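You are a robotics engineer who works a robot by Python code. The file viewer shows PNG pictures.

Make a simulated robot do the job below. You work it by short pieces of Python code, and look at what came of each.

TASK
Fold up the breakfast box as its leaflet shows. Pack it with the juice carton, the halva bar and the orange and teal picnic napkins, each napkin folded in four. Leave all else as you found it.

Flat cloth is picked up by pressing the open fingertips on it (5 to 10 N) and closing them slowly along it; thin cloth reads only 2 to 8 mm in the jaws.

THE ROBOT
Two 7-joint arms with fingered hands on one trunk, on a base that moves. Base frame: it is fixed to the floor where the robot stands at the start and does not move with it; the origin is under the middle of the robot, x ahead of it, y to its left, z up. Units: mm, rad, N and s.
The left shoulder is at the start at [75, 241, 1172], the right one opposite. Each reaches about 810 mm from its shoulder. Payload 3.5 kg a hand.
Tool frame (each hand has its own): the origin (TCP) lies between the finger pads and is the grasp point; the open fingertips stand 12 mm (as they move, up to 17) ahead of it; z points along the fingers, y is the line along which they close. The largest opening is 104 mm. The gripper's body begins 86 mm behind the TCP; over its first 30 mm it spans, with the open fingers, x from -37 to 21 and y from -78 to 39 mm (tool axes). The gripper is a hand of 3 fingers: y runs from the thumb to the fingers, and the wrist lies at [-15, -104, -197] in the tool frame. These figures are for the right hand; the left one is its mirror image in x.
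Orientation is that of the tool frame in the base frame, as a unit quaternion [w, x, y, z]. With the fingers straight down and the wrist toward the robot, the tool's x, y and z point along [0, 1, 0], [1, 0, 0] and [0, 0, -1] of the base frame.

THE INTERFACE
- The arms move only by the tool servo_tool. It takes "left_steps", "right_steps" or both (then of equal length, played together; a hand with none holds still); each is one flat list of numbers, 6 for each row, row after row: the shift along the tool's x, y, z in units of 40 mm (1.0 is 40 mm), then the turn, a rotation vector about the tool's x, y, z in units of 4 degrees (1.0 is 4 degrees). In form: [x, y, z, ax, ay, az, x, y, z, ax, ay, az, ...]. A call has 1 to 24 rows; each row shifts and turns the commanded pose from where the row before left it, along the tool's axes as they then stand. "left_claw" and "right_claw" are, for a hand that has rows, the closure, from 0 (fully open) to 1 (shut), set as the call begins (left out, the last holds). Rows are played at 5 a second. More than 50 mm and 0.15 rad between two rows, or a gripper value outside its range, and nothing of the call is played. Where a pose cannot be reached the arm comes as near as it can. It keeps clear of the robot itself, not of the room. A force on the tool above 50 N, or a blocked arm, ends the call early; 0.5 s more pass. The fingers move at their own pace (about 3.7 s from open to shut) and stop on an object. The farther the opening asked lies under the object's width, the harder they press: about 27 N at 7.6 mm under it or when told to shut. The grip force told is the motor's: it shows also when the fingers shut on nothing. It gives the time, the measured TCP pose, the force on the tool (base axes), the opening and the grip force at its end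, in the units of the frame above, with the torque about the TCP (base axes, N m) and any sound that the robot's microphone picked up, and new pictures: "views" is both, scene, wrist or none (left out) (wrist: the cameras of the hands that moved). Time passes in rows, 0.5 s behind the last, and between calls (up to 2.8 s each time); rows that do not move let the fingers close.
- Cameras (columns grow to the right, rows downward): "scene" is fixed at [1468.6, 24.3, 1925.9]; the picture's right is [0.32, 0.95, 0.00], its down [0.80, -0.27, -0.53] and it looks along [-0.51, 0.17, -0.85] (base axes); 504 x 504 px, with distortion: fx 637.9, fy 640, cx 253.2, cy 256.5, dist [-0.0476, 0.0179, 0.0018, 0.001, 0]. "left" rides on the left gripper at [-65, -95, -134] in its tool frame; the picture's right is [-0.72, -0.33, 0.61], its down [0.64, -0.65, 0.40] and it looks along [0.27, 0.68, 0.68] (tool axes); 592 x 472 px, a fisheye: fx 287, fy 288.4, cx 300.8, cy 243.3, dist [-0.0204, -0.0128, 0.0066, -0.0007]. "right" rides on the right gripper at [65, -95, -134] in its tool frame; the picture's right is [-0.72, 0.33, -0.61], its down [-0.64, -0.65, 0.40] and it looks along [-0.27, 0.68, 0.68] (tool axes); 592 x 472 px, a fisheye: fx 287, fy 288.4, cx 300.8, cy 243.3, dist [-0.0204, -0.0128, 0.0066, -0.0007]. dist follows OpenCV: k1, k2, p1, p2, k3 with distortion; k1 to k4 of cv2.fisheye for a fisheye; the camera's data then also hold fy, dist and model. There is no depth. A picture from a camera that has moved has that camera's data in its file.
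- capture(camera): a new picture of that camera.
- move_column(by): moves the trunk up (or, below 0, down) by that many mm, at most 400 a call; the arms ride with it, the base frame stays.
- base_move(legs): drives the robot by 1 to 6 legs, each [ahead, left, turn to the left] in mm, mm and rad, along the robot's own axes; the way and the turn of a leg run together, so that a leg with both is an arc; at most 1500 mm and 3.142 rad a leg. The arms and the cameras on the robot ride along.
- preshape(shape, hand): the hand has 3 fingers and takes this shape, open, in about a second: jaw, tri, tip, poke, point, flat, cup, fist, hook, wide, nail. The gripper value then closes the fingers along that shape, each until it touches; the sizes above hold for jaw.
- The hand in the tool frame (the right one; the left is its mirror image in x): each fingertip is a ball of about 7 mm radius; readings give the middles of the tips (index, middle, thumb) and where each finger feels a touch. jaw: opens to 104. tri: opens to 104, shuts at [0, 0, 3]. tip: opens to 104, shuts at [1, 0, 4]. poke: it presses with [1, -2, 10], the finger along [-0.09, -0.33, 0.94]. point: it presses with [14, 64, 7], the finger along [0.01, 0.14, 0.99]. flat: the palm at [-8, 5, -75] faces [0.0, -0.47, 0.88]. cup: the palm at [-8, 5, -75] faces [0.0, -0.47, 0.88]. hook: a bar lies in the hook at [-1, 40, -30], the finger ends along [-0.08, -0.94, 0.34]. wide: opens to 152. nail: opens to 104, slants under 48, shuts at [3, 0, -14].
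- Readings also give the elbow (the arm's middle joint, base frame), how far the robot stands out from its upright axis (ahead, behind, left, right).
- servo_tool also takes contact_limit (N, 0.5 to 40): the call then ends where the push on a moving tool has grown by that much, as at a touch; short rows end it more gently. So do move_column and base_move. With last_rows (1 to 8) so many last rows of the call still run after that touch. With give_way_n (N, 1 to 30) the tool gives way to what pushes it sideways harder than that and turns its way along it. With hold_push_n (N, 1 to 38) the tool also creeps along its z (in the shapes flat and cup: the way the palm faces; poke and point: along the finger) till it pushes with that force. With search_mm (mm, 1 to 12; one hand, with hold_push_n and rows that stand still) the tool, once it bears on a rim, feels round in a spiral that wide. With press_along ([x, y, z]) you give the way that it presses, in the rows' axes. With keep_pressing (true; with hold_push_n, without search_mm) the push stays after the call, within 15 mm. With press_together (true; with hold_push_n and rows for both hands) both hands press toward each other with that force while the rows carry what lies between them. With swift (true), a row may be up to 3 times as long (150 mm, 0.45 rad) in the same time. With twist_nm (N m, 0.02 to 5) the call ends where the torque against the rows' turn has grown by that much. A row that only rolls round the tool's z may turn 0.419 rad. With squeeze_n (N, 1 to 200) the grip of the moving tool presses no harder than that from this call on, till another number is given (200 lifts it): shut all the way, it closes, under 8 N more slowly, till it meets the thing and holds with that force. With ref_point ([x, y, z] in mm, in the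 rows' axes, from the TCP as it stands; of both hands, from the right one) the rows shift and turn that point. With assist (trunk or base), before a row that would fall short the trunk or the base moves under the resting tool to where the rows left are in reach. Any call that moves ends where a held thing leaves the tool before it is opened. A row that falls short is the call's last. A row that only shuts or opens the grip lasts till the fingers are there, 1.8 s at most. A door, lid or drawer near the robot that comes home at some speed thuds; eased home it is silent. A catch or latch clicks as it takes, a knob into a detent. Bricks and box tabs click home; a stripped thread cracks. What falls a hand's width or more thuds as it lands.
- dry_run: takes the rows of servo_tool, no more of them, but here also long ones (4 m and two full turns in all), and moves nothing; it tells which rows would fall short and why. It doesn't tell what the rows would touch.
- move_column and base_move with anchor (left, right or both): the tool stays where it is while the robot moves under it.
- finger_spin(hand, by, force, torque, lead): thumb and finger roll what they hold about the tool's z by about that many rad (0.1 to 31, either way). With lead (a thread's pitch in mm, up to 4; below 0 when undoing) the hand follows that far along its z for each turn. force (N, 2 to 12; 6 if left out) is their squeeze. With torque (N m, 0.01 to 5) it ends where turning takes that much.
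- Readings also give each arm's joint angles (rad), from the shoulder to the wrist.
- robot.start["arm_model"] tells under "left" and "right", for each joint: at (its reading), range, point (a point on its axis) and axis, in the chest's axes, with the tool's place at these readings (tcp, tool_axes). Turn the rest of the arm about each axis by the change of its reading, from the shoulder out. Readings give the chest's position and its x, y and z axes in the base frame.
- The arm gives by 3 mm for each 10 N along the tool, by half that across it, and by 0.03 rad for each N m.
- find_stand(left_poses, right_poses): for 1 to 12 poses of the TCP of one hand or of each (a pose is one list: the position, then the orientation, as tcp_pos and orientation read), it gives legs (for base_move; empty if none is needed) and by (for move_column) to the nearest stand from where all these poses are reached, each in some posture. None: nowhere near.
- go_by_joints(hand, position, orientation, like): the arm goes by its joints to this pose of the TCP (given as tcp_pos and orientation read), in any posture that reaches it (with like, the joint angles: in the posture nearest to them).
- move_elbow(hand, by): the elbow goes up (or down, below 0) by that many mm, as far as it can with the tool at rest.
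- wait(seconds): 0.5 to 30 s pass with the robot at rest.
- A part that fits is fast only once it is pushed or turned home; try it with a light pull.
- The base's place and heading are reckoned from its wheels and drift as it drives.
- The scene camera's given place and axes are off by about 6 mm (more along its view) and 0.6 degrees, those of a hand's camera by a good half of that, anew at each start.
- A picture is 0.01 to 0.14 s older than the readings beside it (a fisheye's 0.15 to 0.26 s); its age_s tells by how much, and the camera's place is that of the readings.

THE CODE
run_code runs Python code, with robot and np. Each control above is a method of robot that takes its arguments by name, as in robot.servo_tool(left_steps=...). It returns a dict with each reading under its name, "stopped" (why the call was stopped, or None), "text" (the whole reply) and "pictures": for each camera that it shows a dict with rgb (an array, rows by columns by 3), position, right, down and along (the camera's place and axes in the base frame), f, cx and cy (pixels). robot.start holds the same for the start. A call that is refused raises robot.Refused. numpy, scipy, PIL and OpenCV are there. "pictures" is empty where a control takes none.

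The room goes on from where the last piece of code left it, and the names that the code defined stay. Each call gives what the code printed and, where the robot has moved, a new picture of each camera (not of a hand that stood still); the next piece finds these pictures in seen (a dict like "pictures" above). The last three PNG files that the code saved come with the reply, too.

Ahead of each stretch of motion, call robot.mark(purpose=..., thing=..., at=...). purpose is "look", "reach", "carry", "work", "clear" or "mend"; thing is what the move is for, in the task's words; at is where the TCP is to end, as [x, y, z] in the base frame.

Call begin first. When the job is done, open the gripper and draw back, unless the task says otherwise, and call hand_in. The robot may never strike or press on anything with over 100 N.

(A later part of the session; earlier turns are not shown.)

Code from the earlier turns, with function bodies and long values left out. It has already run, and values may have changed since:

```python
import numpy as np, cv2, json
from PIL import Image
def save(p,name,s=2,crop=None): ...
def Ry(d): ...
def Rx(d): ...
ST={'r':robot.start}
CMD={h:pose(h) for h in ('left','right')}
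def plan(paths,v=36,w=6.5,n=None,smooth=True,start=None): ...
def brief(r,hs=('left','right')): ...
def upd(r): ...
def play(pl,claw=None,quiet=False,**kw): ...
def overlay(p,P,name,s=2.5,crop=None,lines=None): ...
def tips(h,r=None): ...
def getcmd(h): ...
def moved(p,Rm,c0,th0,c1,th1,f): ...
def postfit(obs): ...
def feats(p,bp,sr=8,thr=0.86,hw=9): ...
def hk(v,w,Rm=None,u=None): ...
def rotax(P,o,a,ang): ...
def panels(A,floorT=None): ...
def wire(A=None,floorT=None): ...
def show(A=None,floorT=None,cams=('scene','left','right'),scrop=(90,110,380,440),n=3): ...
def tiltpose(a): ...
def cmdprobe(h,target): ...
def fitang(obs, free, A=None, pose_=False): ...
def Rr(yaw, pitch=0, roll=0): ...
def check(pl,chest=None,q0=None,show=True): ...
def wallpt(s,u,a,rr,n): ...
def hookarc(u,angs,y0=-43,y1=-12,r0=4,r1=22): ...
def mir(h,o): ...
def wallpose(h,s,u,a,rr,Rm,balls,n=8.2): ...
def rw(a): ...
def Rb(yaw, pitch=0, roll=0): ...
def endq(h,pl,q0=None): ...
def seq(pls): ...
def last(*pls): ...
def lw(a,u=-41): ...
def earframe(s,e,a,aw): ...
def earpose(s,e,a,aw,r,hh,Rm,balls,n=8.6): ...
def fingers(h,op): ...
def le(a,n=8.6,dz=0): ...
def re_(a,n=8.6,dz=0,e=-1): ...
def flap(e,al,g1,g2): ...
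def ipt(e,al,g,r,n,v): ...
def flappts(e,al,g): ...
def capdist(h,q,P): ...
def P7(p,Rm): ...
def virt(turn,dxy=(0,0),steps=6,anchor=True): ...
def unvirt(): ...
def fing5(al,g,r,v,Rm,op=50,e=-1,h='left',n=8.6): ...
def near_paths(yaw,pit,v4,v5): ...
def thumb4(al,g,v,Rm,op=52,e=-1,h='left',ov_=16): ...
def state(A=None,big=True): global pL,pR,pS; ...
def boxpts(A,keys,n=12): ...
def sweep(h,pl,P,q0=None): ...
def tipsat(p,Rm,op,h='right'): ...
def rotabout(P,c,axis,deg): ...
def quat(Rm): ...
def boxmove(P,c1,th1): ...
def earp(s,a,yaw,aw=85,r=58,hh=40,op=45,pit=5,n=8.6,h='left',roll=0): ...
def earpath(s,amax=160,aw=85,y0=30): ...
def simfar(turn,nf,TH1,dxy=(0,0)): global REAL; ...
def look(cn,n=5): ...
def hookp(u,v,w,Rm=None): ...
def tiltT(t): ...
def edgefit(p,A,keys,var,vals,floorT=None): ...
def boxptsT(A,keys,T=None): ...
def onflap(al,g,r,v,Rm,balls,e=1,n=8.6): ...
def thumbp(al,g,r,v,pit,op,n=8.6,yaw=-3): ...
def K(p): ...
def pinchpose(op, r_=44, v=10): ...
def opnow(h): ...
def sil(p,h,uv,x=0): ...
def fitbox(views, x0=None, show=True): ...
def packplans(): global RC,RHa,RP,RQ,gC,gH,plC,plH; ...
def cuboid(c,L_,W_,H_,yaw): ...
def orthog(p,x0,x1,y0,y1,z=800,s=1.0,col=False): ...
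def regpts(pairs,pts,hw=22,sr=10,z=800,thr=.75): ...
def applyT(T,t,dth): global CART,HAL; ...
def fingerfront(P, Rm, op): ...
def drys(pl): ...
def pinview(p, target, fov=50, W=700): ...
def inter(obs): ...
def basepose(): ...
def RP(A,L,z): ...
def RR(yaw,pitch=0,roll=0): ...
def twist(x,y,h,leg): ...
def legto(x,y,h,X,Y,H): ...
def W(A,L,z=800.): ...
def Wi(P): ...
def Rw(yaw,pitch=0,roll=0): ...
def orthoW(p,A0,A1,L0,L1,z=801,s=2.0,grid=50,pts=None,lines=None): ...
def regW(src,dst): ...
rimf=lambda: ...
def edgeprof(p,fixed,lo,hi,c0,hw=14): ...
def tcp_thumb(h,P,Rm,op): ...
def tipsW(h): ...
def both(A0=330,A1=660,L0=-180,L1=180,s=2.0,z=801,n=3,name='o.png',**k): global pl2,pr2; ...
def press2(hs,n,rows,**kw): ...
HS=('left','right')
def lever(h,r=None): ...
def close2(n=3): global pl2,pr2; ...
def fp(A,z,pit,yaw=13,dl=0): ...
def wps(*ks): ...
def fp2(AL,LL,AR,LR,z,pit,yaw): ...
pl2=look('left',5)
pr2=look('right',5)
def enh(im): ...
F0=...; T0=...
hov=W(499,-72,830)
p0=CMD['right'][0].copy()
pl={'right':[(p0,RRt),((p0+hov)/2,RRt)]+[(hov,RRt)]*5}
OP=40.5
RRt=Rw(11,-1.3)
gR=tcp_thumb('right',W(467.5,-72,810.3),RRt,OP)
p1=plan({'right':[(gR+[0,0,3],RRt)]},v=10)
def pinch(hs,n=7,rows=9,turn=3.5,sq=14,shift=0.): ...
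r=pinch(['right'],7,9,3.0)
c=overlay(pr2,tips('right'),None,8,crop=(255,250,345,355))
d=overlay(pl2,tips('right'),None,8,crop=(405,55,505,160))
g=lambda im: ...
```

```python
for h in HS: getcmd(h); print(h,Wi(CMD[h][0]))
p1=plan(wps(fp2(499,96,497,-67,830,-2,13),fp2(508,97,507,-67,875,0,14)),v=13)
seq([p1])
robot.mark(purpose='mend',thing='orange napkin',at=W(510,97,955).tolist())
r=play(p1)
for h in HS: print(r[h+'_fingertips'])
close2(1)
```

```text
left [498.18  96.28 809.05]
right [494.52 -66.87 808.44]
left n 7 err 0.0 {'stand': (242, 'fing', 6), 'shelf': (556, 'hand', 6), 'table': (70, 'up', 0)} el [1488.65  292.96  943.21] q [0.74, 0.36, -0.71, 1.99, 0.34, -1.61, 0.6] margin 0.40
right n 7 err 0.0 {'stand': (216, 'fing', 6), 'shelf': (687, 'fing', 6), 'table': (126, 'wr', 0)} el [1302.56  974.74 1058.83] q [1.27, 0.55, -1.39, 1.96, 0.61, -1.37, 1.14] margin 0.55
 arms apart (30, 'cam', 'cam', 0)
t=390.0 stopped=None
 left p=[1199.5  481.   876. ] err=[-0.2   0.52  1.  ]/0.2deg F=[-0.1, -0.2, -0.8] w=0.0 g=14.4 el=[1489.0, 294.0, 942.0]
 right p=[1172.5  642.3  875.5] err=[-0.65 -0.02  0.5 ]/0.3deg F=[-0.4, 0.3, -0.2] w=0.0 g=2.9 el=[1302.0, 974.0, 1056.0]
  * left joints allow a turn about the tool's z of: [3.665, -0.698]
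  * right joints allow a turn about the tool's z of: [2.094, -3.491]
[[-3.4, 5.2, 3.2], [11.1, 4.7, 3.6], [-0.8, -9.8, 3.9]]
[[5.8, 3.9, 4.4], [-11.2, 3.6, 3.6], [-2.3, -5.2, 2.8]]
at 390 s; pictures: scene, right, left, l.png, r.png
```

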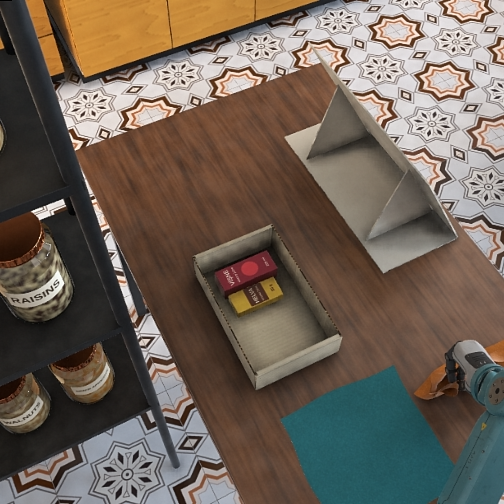

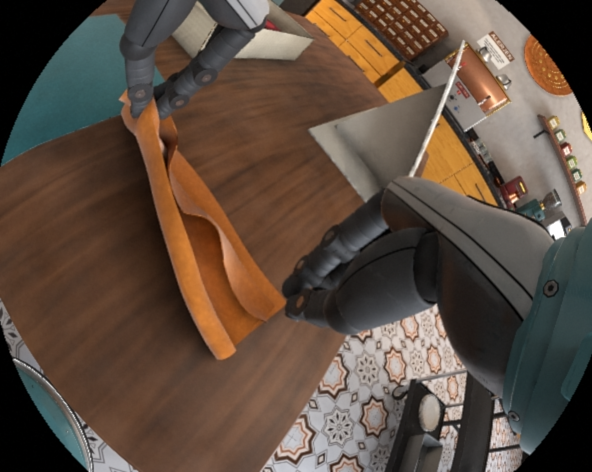

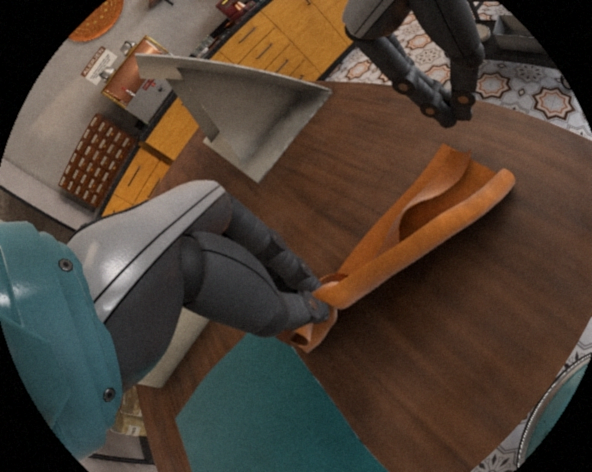

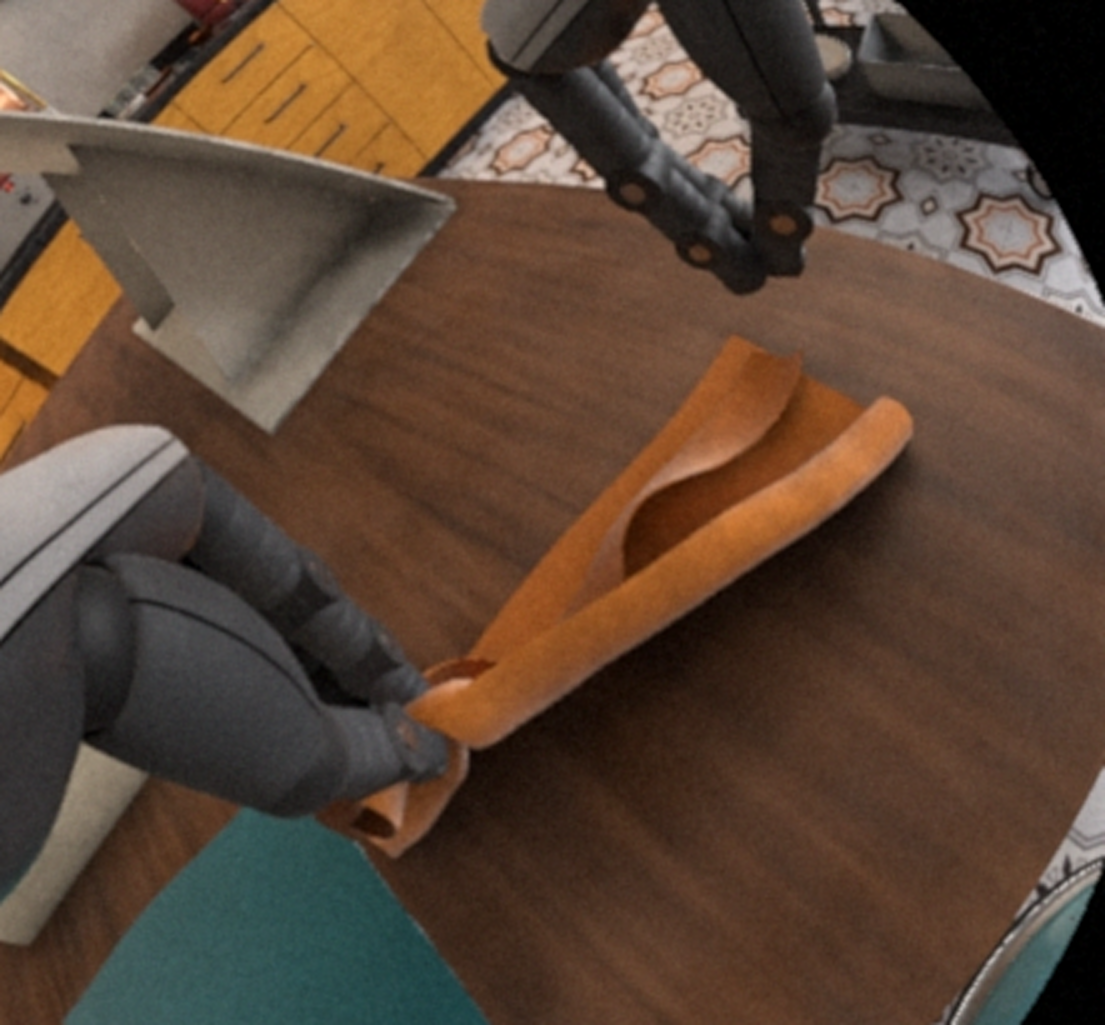

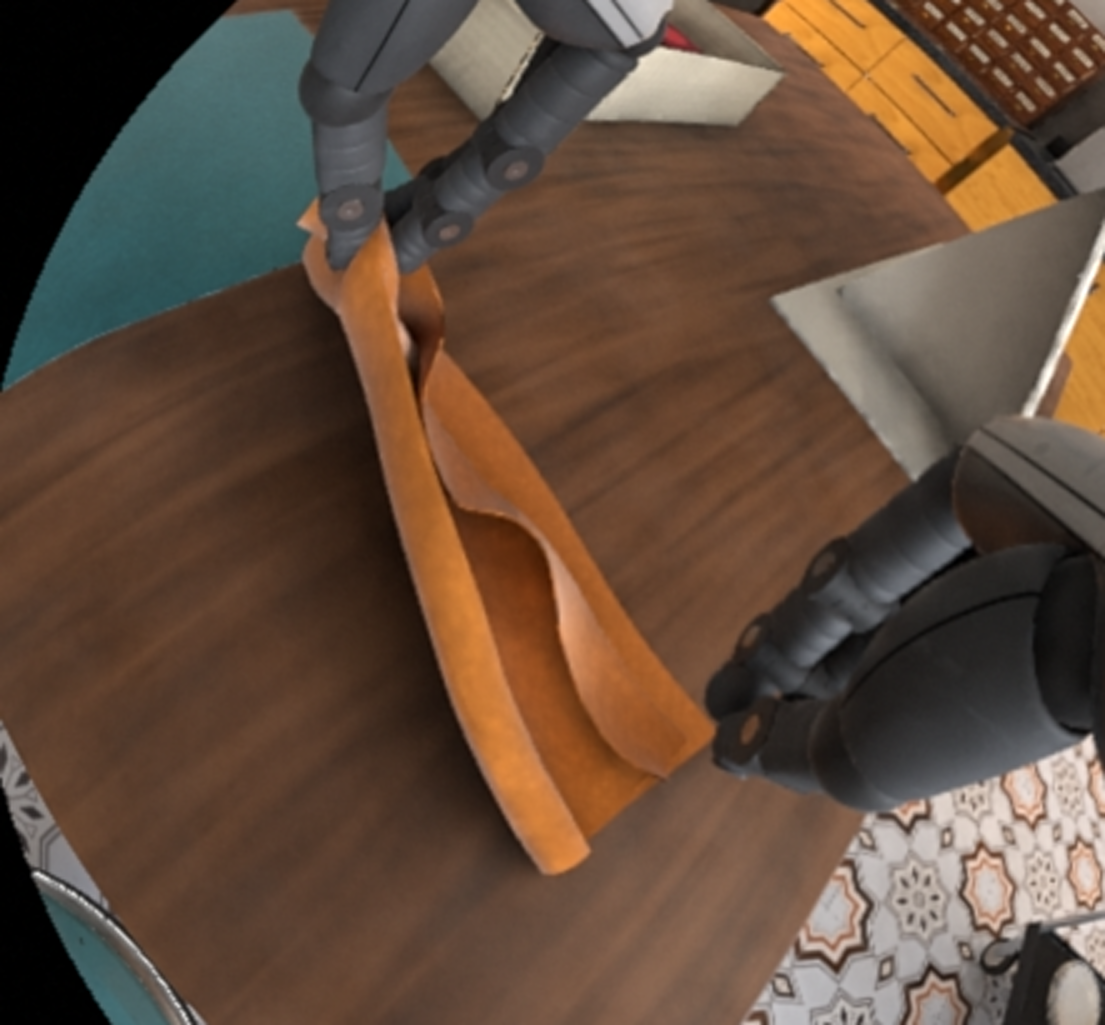

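```python
pl2=look('left',3); pr2=look('right',3); ps=look('scene',3)
rows=[]
for z in (801,815,830):
    rows.append(np.hstack([orthoW(p,430,590,-130,150,z=z,s=2.5,grid=25) for p in (pl2,pr2)]))
Image.fromarray(np.vstack(rows)).save('o.png'); print(Wi(pl2['position']),Wi(pr2['position']))
save(ps,'s.png',8,crop=(400,320,504,420))
```

```text
[ 396.49   55.04 1011.84] [ 398.29  -24.53 1006.64]
at 390 s; pictures: o.png, s.png
```

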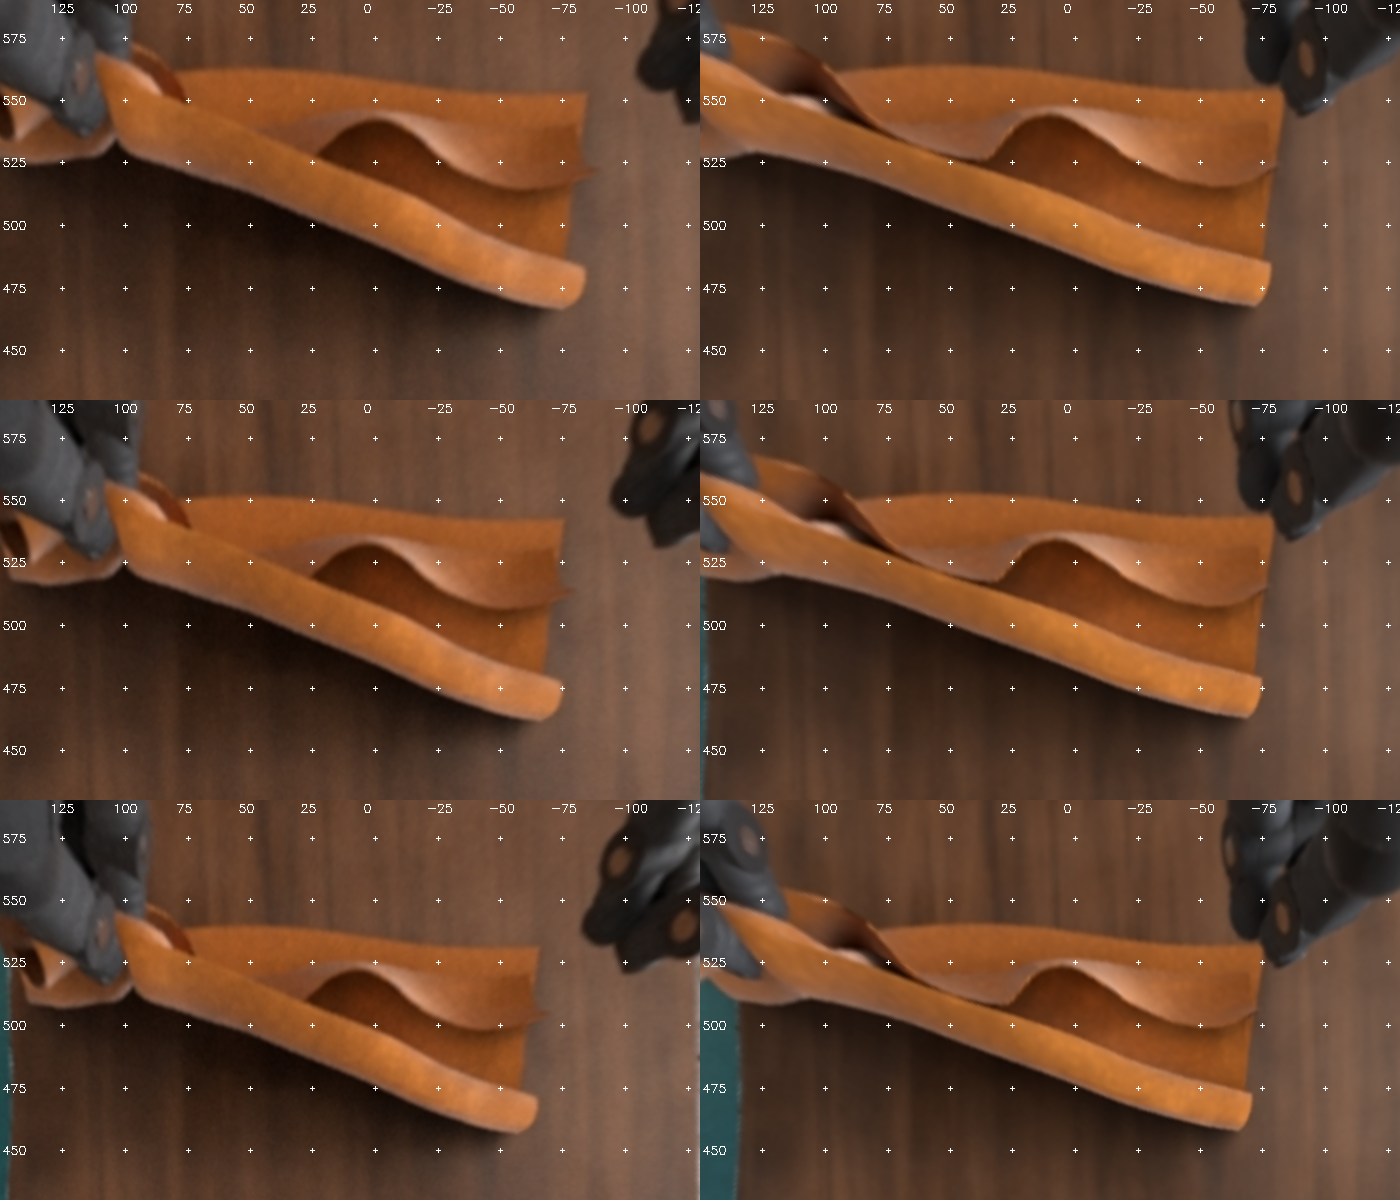

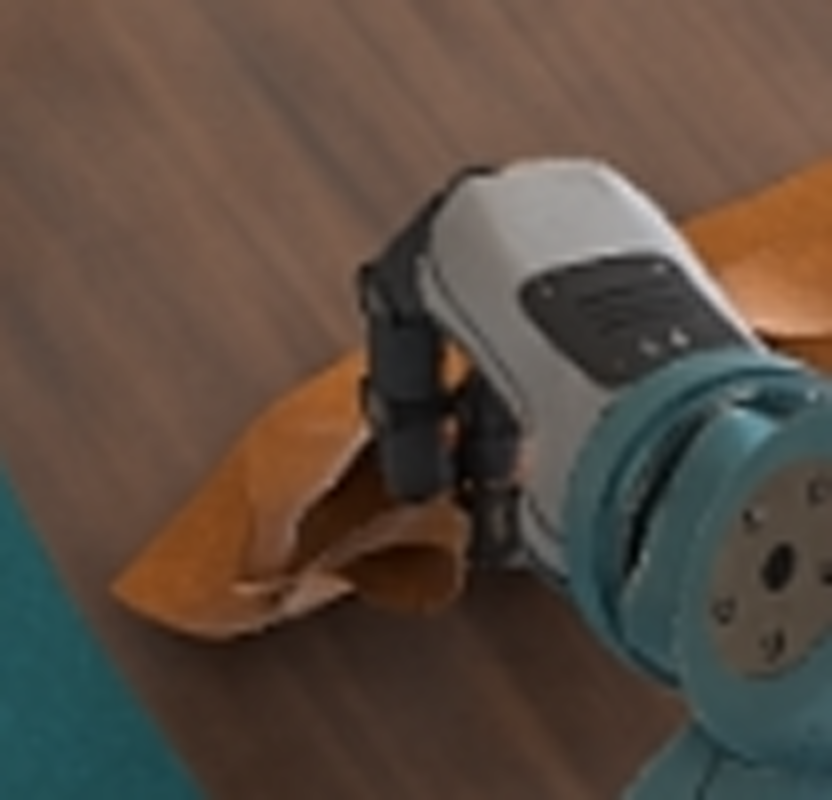

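```python
OP=34
kL=(W(478,92,893),Rw(-14,0)); kR=(W(470,-48,858),Rw(12,0))
p1=plan({'left':[kL],'right':[kR]},v=9)
seq([p1]); t=drys(p1); print(t['text'])
robot.mark(purpose='mend',thing='orange napkin',at=kR[0].tolist())
if seq.good and 'every row' in t['text']:
    r=play(p1,claw={'right':1-OP/104})
    pl2=look('left',2); pr2=look('right',2)
    Image.fromarray(np.vstack([np.hstack([orthoW(p,420,580,-130,150,z=z,s=2.5,grid=25) for p in (pl2,pr2)]) for z in (801,815,830)])).save('o.png')
```

```text
left n 7 err 0.0 {'stand': (244, 'fing', 0), 'shelf': (558, 'hand', 0), 'table': (83, 'up', 6)} el [1491.76  294.72  939.4 ] q [0.72, 0.35, -0.72, 2.13, 0.33, -1.73, 0.64] margin 0.28
right n 7 err 0.0 {'stand': (219, 'fing', 0), 'shelf': (686, 'fing', 2), 'table': (167, 'wr', 6)} el [1307.59  961.65 1037.47] q [1.2, 0.5, -1.42, 2.05, 0.5, -1.48, 1.27] margin 0.46
 arms apart (21, 'cam', 'cam', 6)
every row is in reach
left fingertips at the last pose, as now bent (base frame): [[1224.0, 495.0, 889.0], [1223.0, 480.0, 890.0], [1238.0, 490.0, 889.0]]
right fingertips at the last pose, as now bent (base frame): [[1211.0, 622.0, 854.0], [1206.0, 639.0, 854.0], [1216.0, 633.0, 855.0]]
t=392.1 stopped=None
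 left p=[1228.4  490.2  893.1] err=[-0.03 -0.25  0.1 ]/0.3deg F=[-0.1, -0.3, -1.1] w=0.0 g=13.8 el=[1493.0, 295.0, 939.0]
 right p=[1212.3  629.7  857.9] err=[-0.51 -0.11 -0.1 ]/0.2deg F=[-0.1, 0.1, -0.1] w=33.8 g=0.1 el=[1306.0, 961.0, 1040.0]
  * left joints allow a turn about the tool's z of: [3.84, -0.524]
  * right joints allow a turn about the tool's z of: [0.873, -3.84]
at 392 s; pictures: scene, right, left, o.png
```

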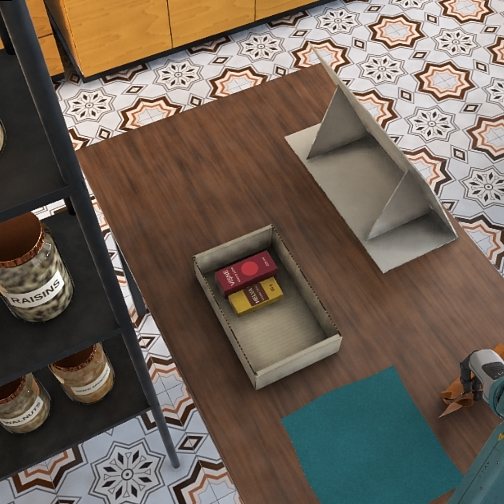

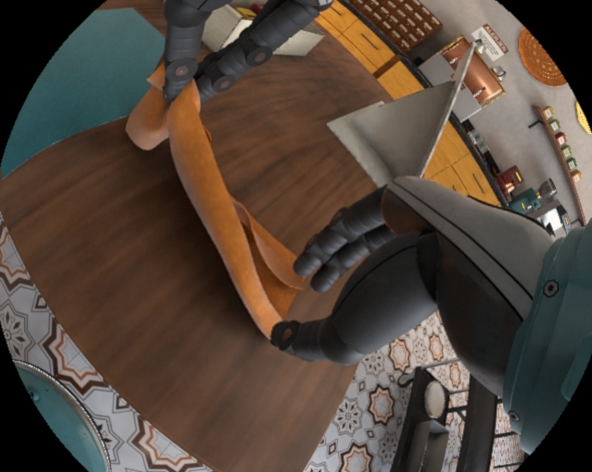

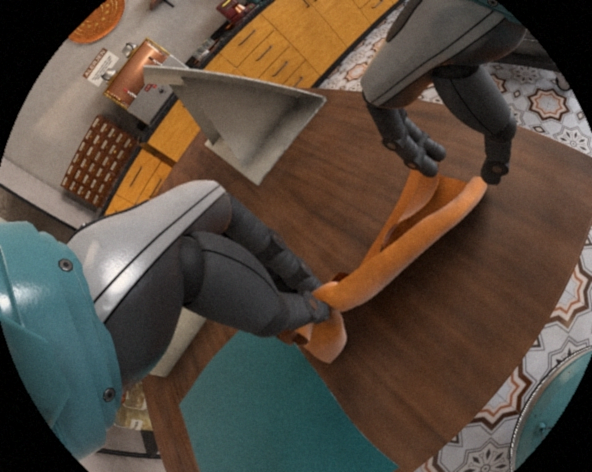

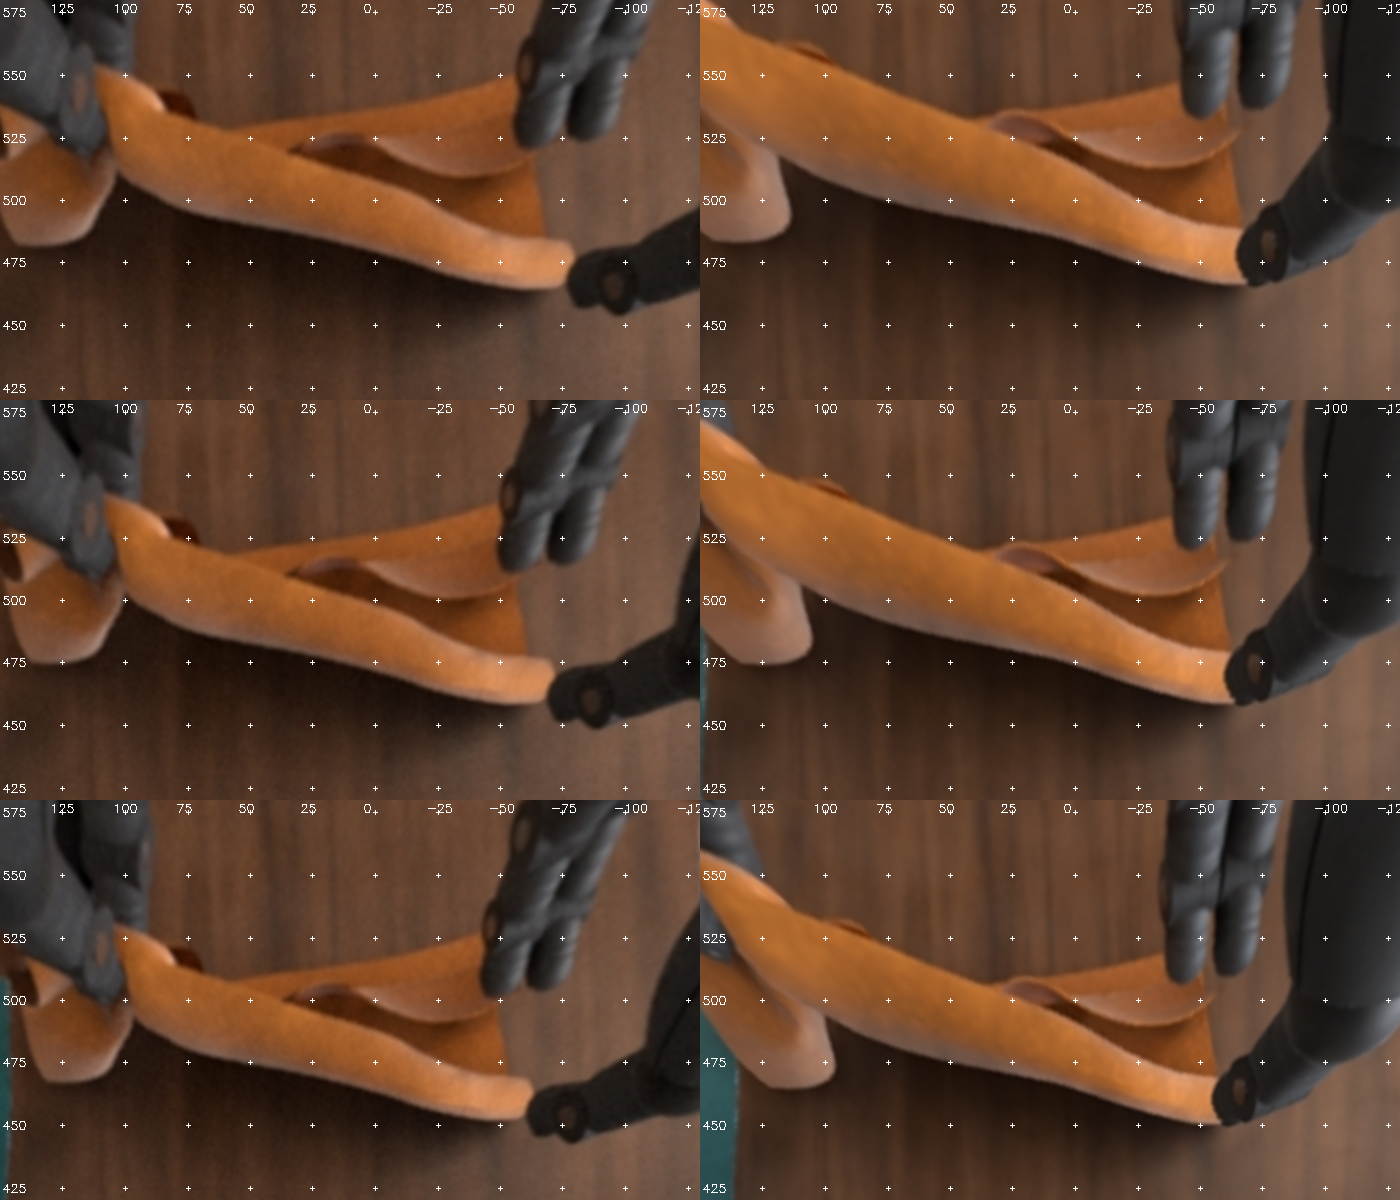

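```python
gR=W(466.5,-31,814.5); RRt=Rw(8,0)
p1=plan({'right':[(gR+[0,0,22],RRt),(gR,RRt)]},v=11)
seq([p1]); t=drys(p1); print(t['text'])
robot.mark(purpose='mend',thing='orange napkin',at=gR.tolist())
if check.good and 'every row' in t['text']:
    r=play(p1,claw={'right':1-29/104})
    close2(1)
```

```text
right n 7 err 0.0 {'stand': (254, 'fing', 0), 'shelf': (676, 'fing', 3), 'table': (123, 'wr', 6)} el [1314.4   939.54 1015.46] q [1.14, 0.42, -1.48, 1.95, 0.38, -1.47, 1.37] margin 0.47
 arms apart (10, 'cam', 'cam', 2)
every row is in reach
right fingertips at the last pose, as now bent (base frame): [[1197.0, 600.0, 811.0], [1192.0, 617.0, 811.0], [1243.0, 622.0, 812.0]]
t=394.0 stopped=None
 left p=[1228.2  490.4  893.2] err=[-0.23 -0.05  0.2 ]/0.2deg F=[-0.1, -0.4, -1.0] w=0.0 g=14.4 el=[1493.0, 295.0, 939.0]
 right p=[1218.9  613.7  814.4] err=[-0.22  0.07 -0.1 ]/0.3deg F=[-0.3, 0.4, 0.2] w=29.1 g=0.1 el=[1315.0, 939.0, 1014.0]
  * right joints allow a turn about the tool's z of: [0.524, -3.665]
at 394 s; pictures: scene, right, l.png, r.png
```

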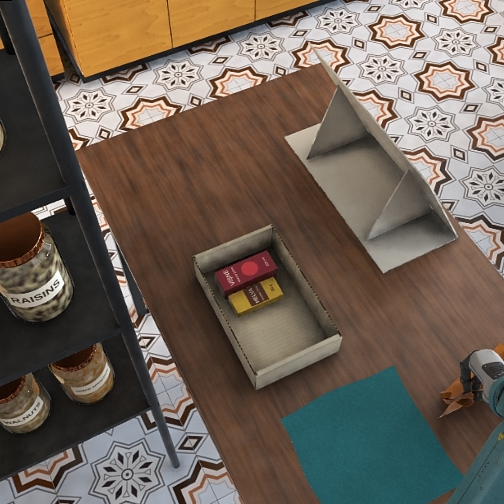

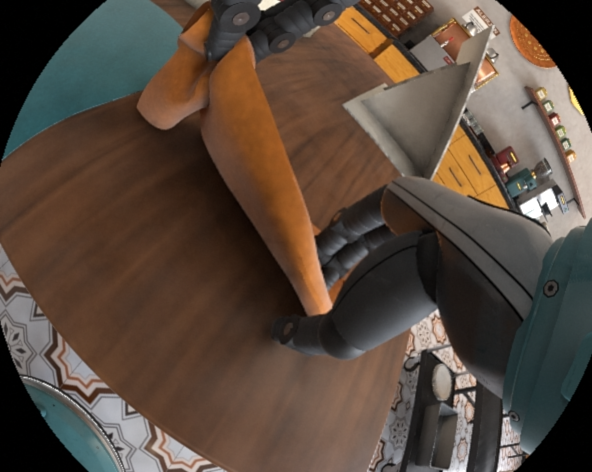

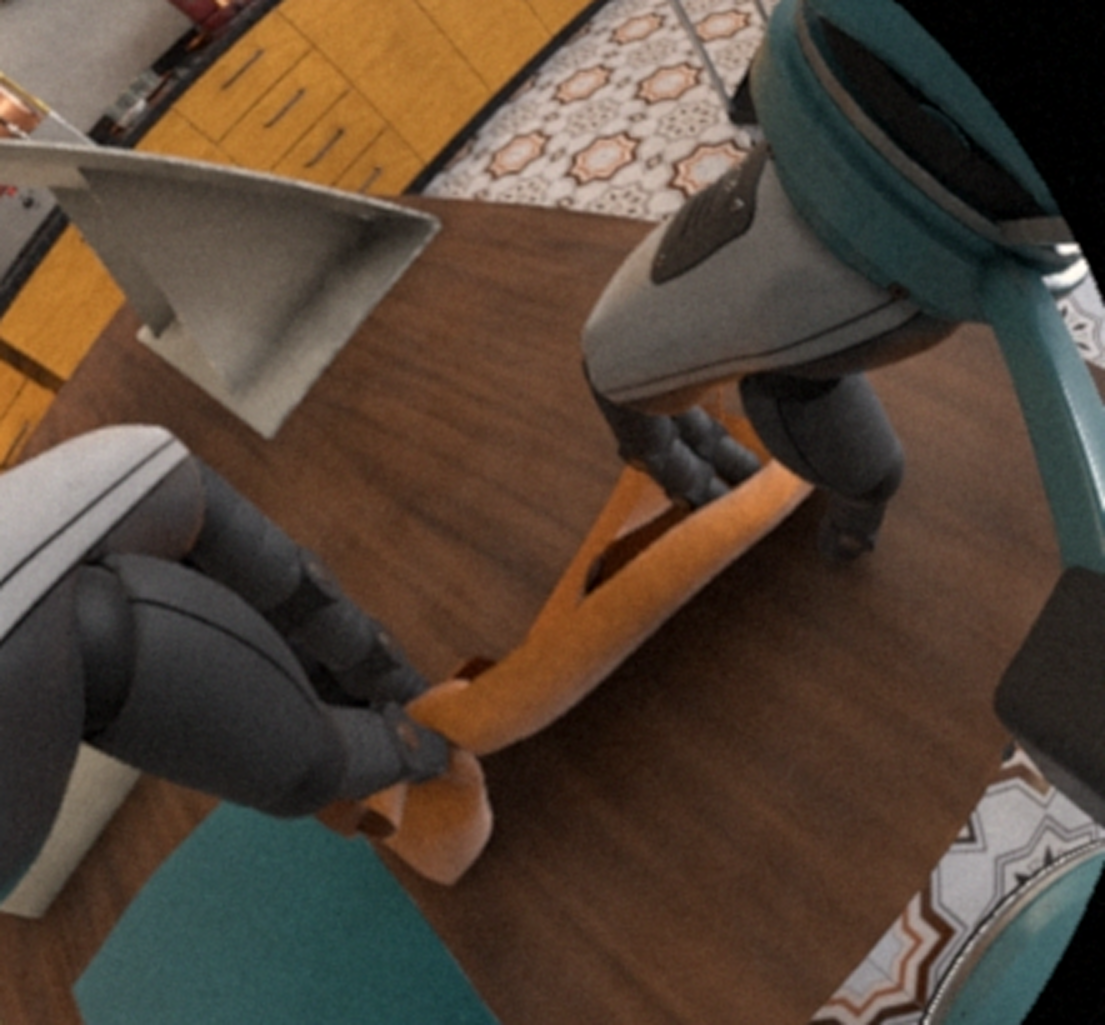

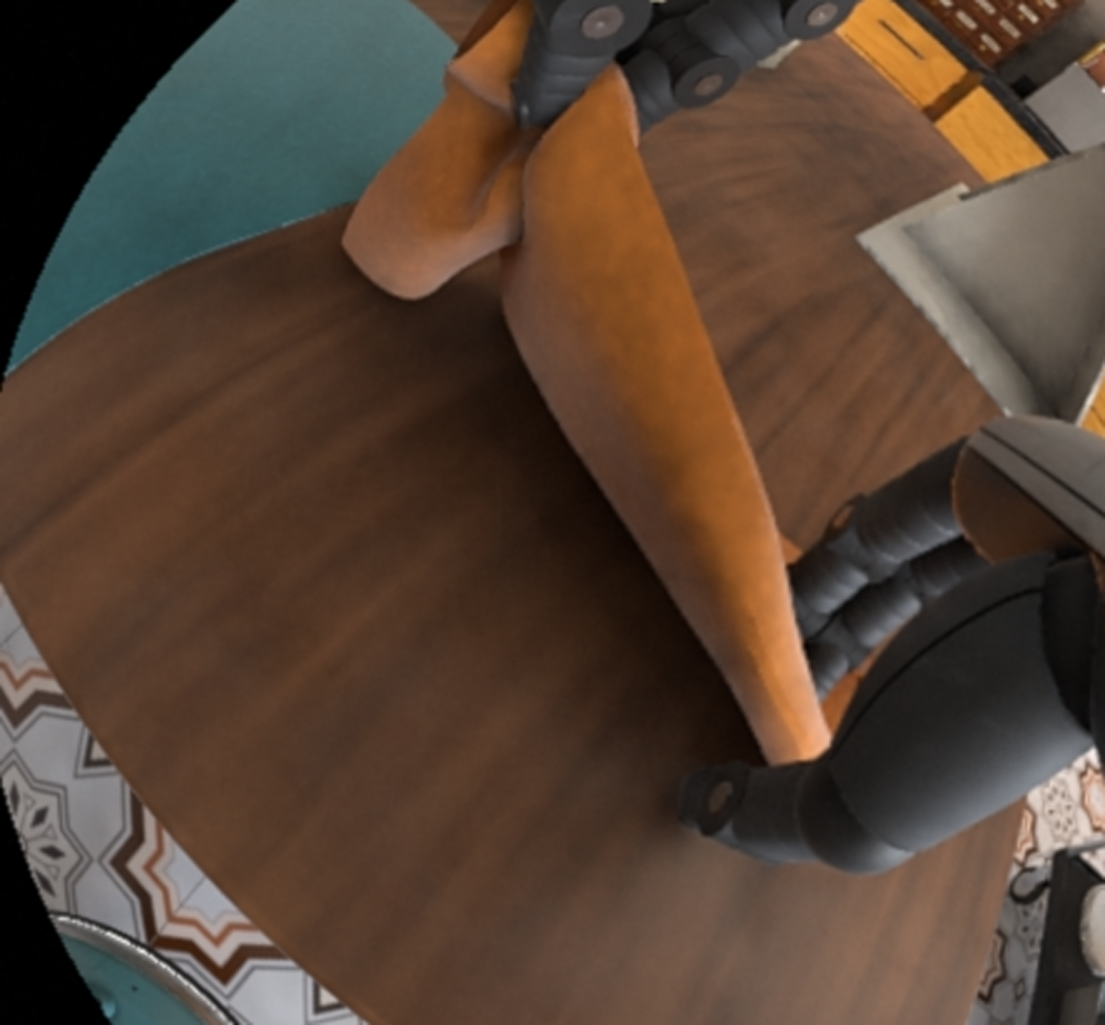

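```python
r=play({'right':[(gR,RRt)]*7},claw={'right':1.0},squeeze_n=14)
print(r['right_fingertips']); close2(1)
```

```text
t=397.5 stopped=None
 left p=[1228.2  490.4  893.1] err=[-0.23 -0.05  0.1 ]/0.2deg F=[-0.2, -0.4, -1.1] w=0.0 g=14.4 el=[1493.0, 295.0, 939.0]
 right p=[1218.8  613.8  814.7] err=[-0.32  0.17  0.2 ]/0.3deg F=[-0.3, 0.3, 0.3] w=0.0 g=13.7 el=[1315.0, 939.0, 1014.0]
  * left_mean force: [-0.08, -0.3, -1.09]
  * right_mean force: [-0.31, 0.3, 0.25]
  * right joints allow a turn about the tool's z of: [0.524, -3.665]
[[6.5, 3.6, 5.1], [-10.6, 3.4, 4.9], [-0.3, -8.4, 3.5]]
at 398 s; pictures: scene, right, l.png, r.png
```

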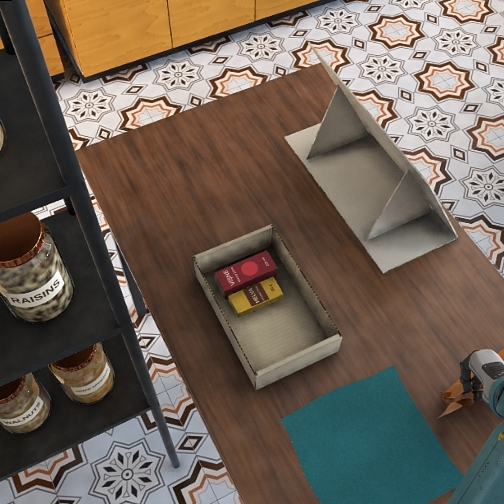

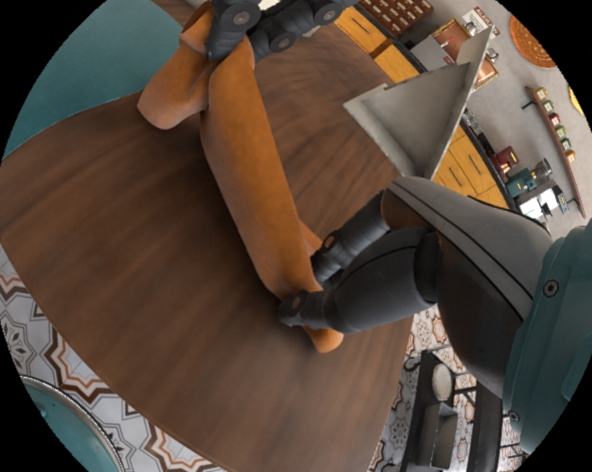

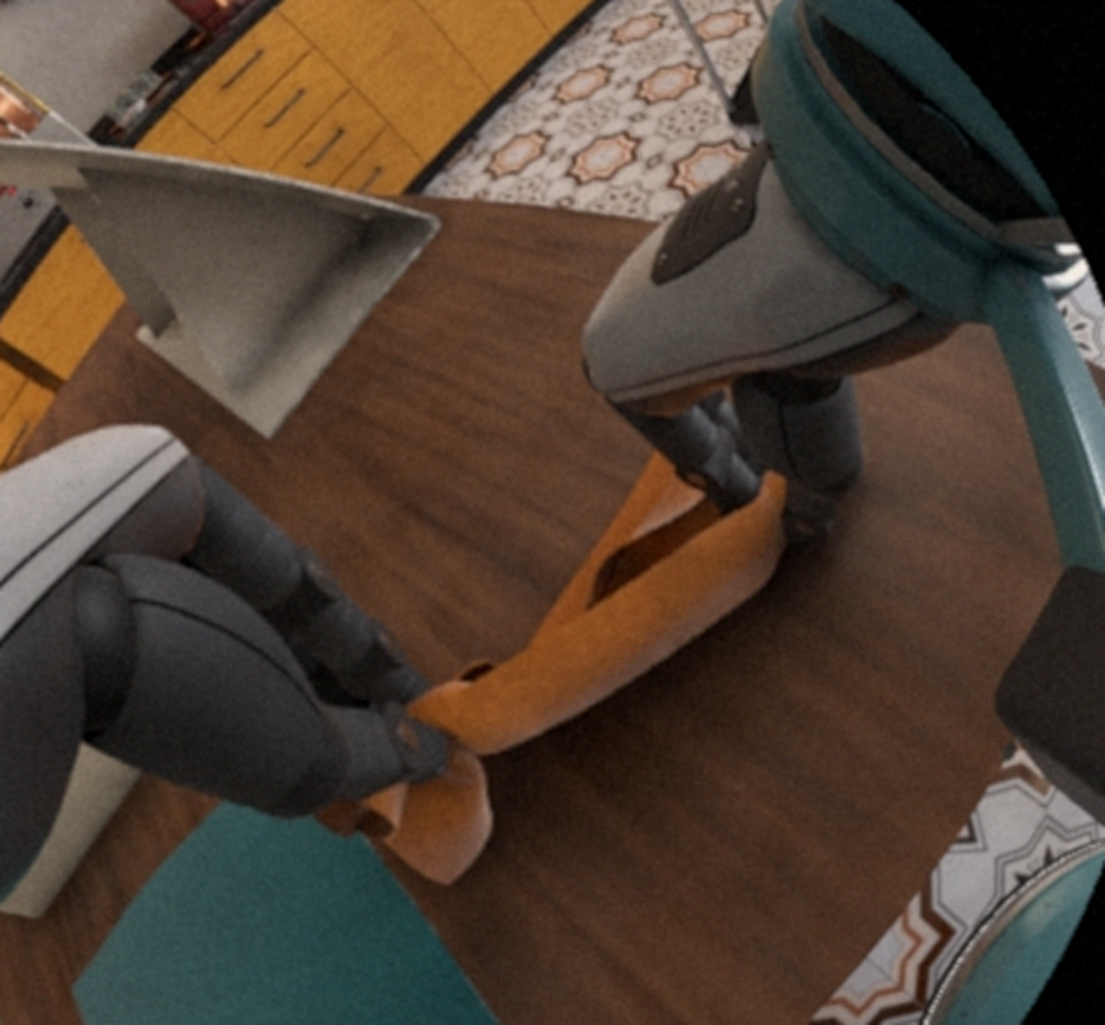

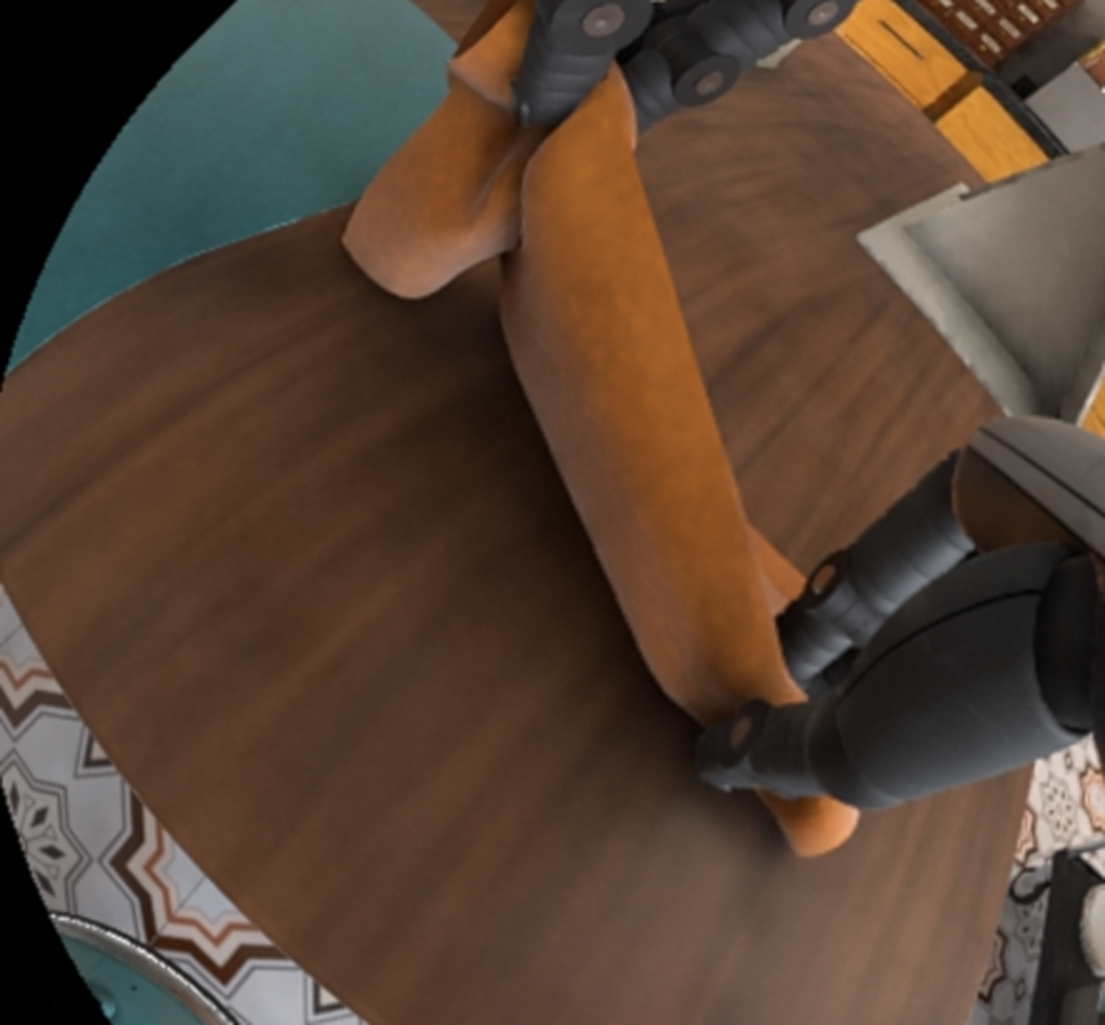

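```python
p1=plan({'left':[(W(484,93,912),Rw(-18,0)),(W(495,92,950),Rw(-21,0))],'right':[(W(472,-48,858),Rw(18,0)),(W(484,-56,912),Rw(21,0)),(W(495,-58,950),Rw(21,0))]},v=17)
seq([p1]); t=drys(p1); print(t['text'])
robot.mark(purpose='mend',thing='orange napkin',at=p1['left'][-1][0].tolist())
if seq.good and 'every row' in t['text']:
    r=play(p1)
    for h in HS: print(r[h+'_fingertips'])
    close2(1); ps=look('scene',2); save(ps,'s.png',8,crop=(400,320,504,440))
```

```text
left n 11 err 0.0 {'stand': (238, 'fing', 10), 'shelf': (553, 'up', 10), 'table': (84, 'up', 0)} el [1456.31  293.45  968.34] q [0.87, 0.33, -0.64, 2.09, 0.51, -1.8, 0.53] margin 0.21
right n 11 err 0.0 {'stand': (230, 'fing', 10), 'shelf': (677, 'fing', 0), 'table': (129, 'wr', 0)} el [1289.28  975.96 1095.48] q [1.41, 0.57, -1.3, 2.05, 0.82, -1.45, 1.04] margin 0.44
 arms apart (33, 'cam', 'cam', 0)
every row is in reach
left fingertips at the last pose, as now bent (base frame): [[1208.0, 492.0, 946.0], [1205.0, 477.0, 947.0], [1221.0, 486.0, 946.0]]
right fingertips at the last pose, as now bent (base frame): [[1186.0, 628.0, 945.0], [1178.0, 643.0, 945.0], [1194.0, 640.0, 946.0]]
t=400.2 stopped=None
 left p=[1211.7  487.8  949.8] err=[ 0.03  0.2  -0.2 ]/0.4deg F=[-0.4, 2.4, -0.5] w=0.0 g=14.0 el=[1457.0, 294.0, 967.0]
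 right p=[1185.5  635.1  950.1] err=[-0.99 -0.37  0.1 ]/0.4deg F=[0.5, -2.6, -1.0] w=0.0 g=14.7 el=[1289.0, 975.0, 1098.0]
  * left joints allow a turn about the tool's z of: [3.665, -0.524]
  * right joints allow a turn about the tool's z of: [2.618, -3.491]
[[-3.4, 5.2, 3.2], [11.1, 4.7, 3.6], [-0.8, -9.8, 3.9]]
[[6.5, 3.6, 5.1], [-10.6, 3.4, 4.9], [1.0, -9.1, 4.1]]
at 401 s; pictures: scene, right, left, l.png, r.png, s.png
```

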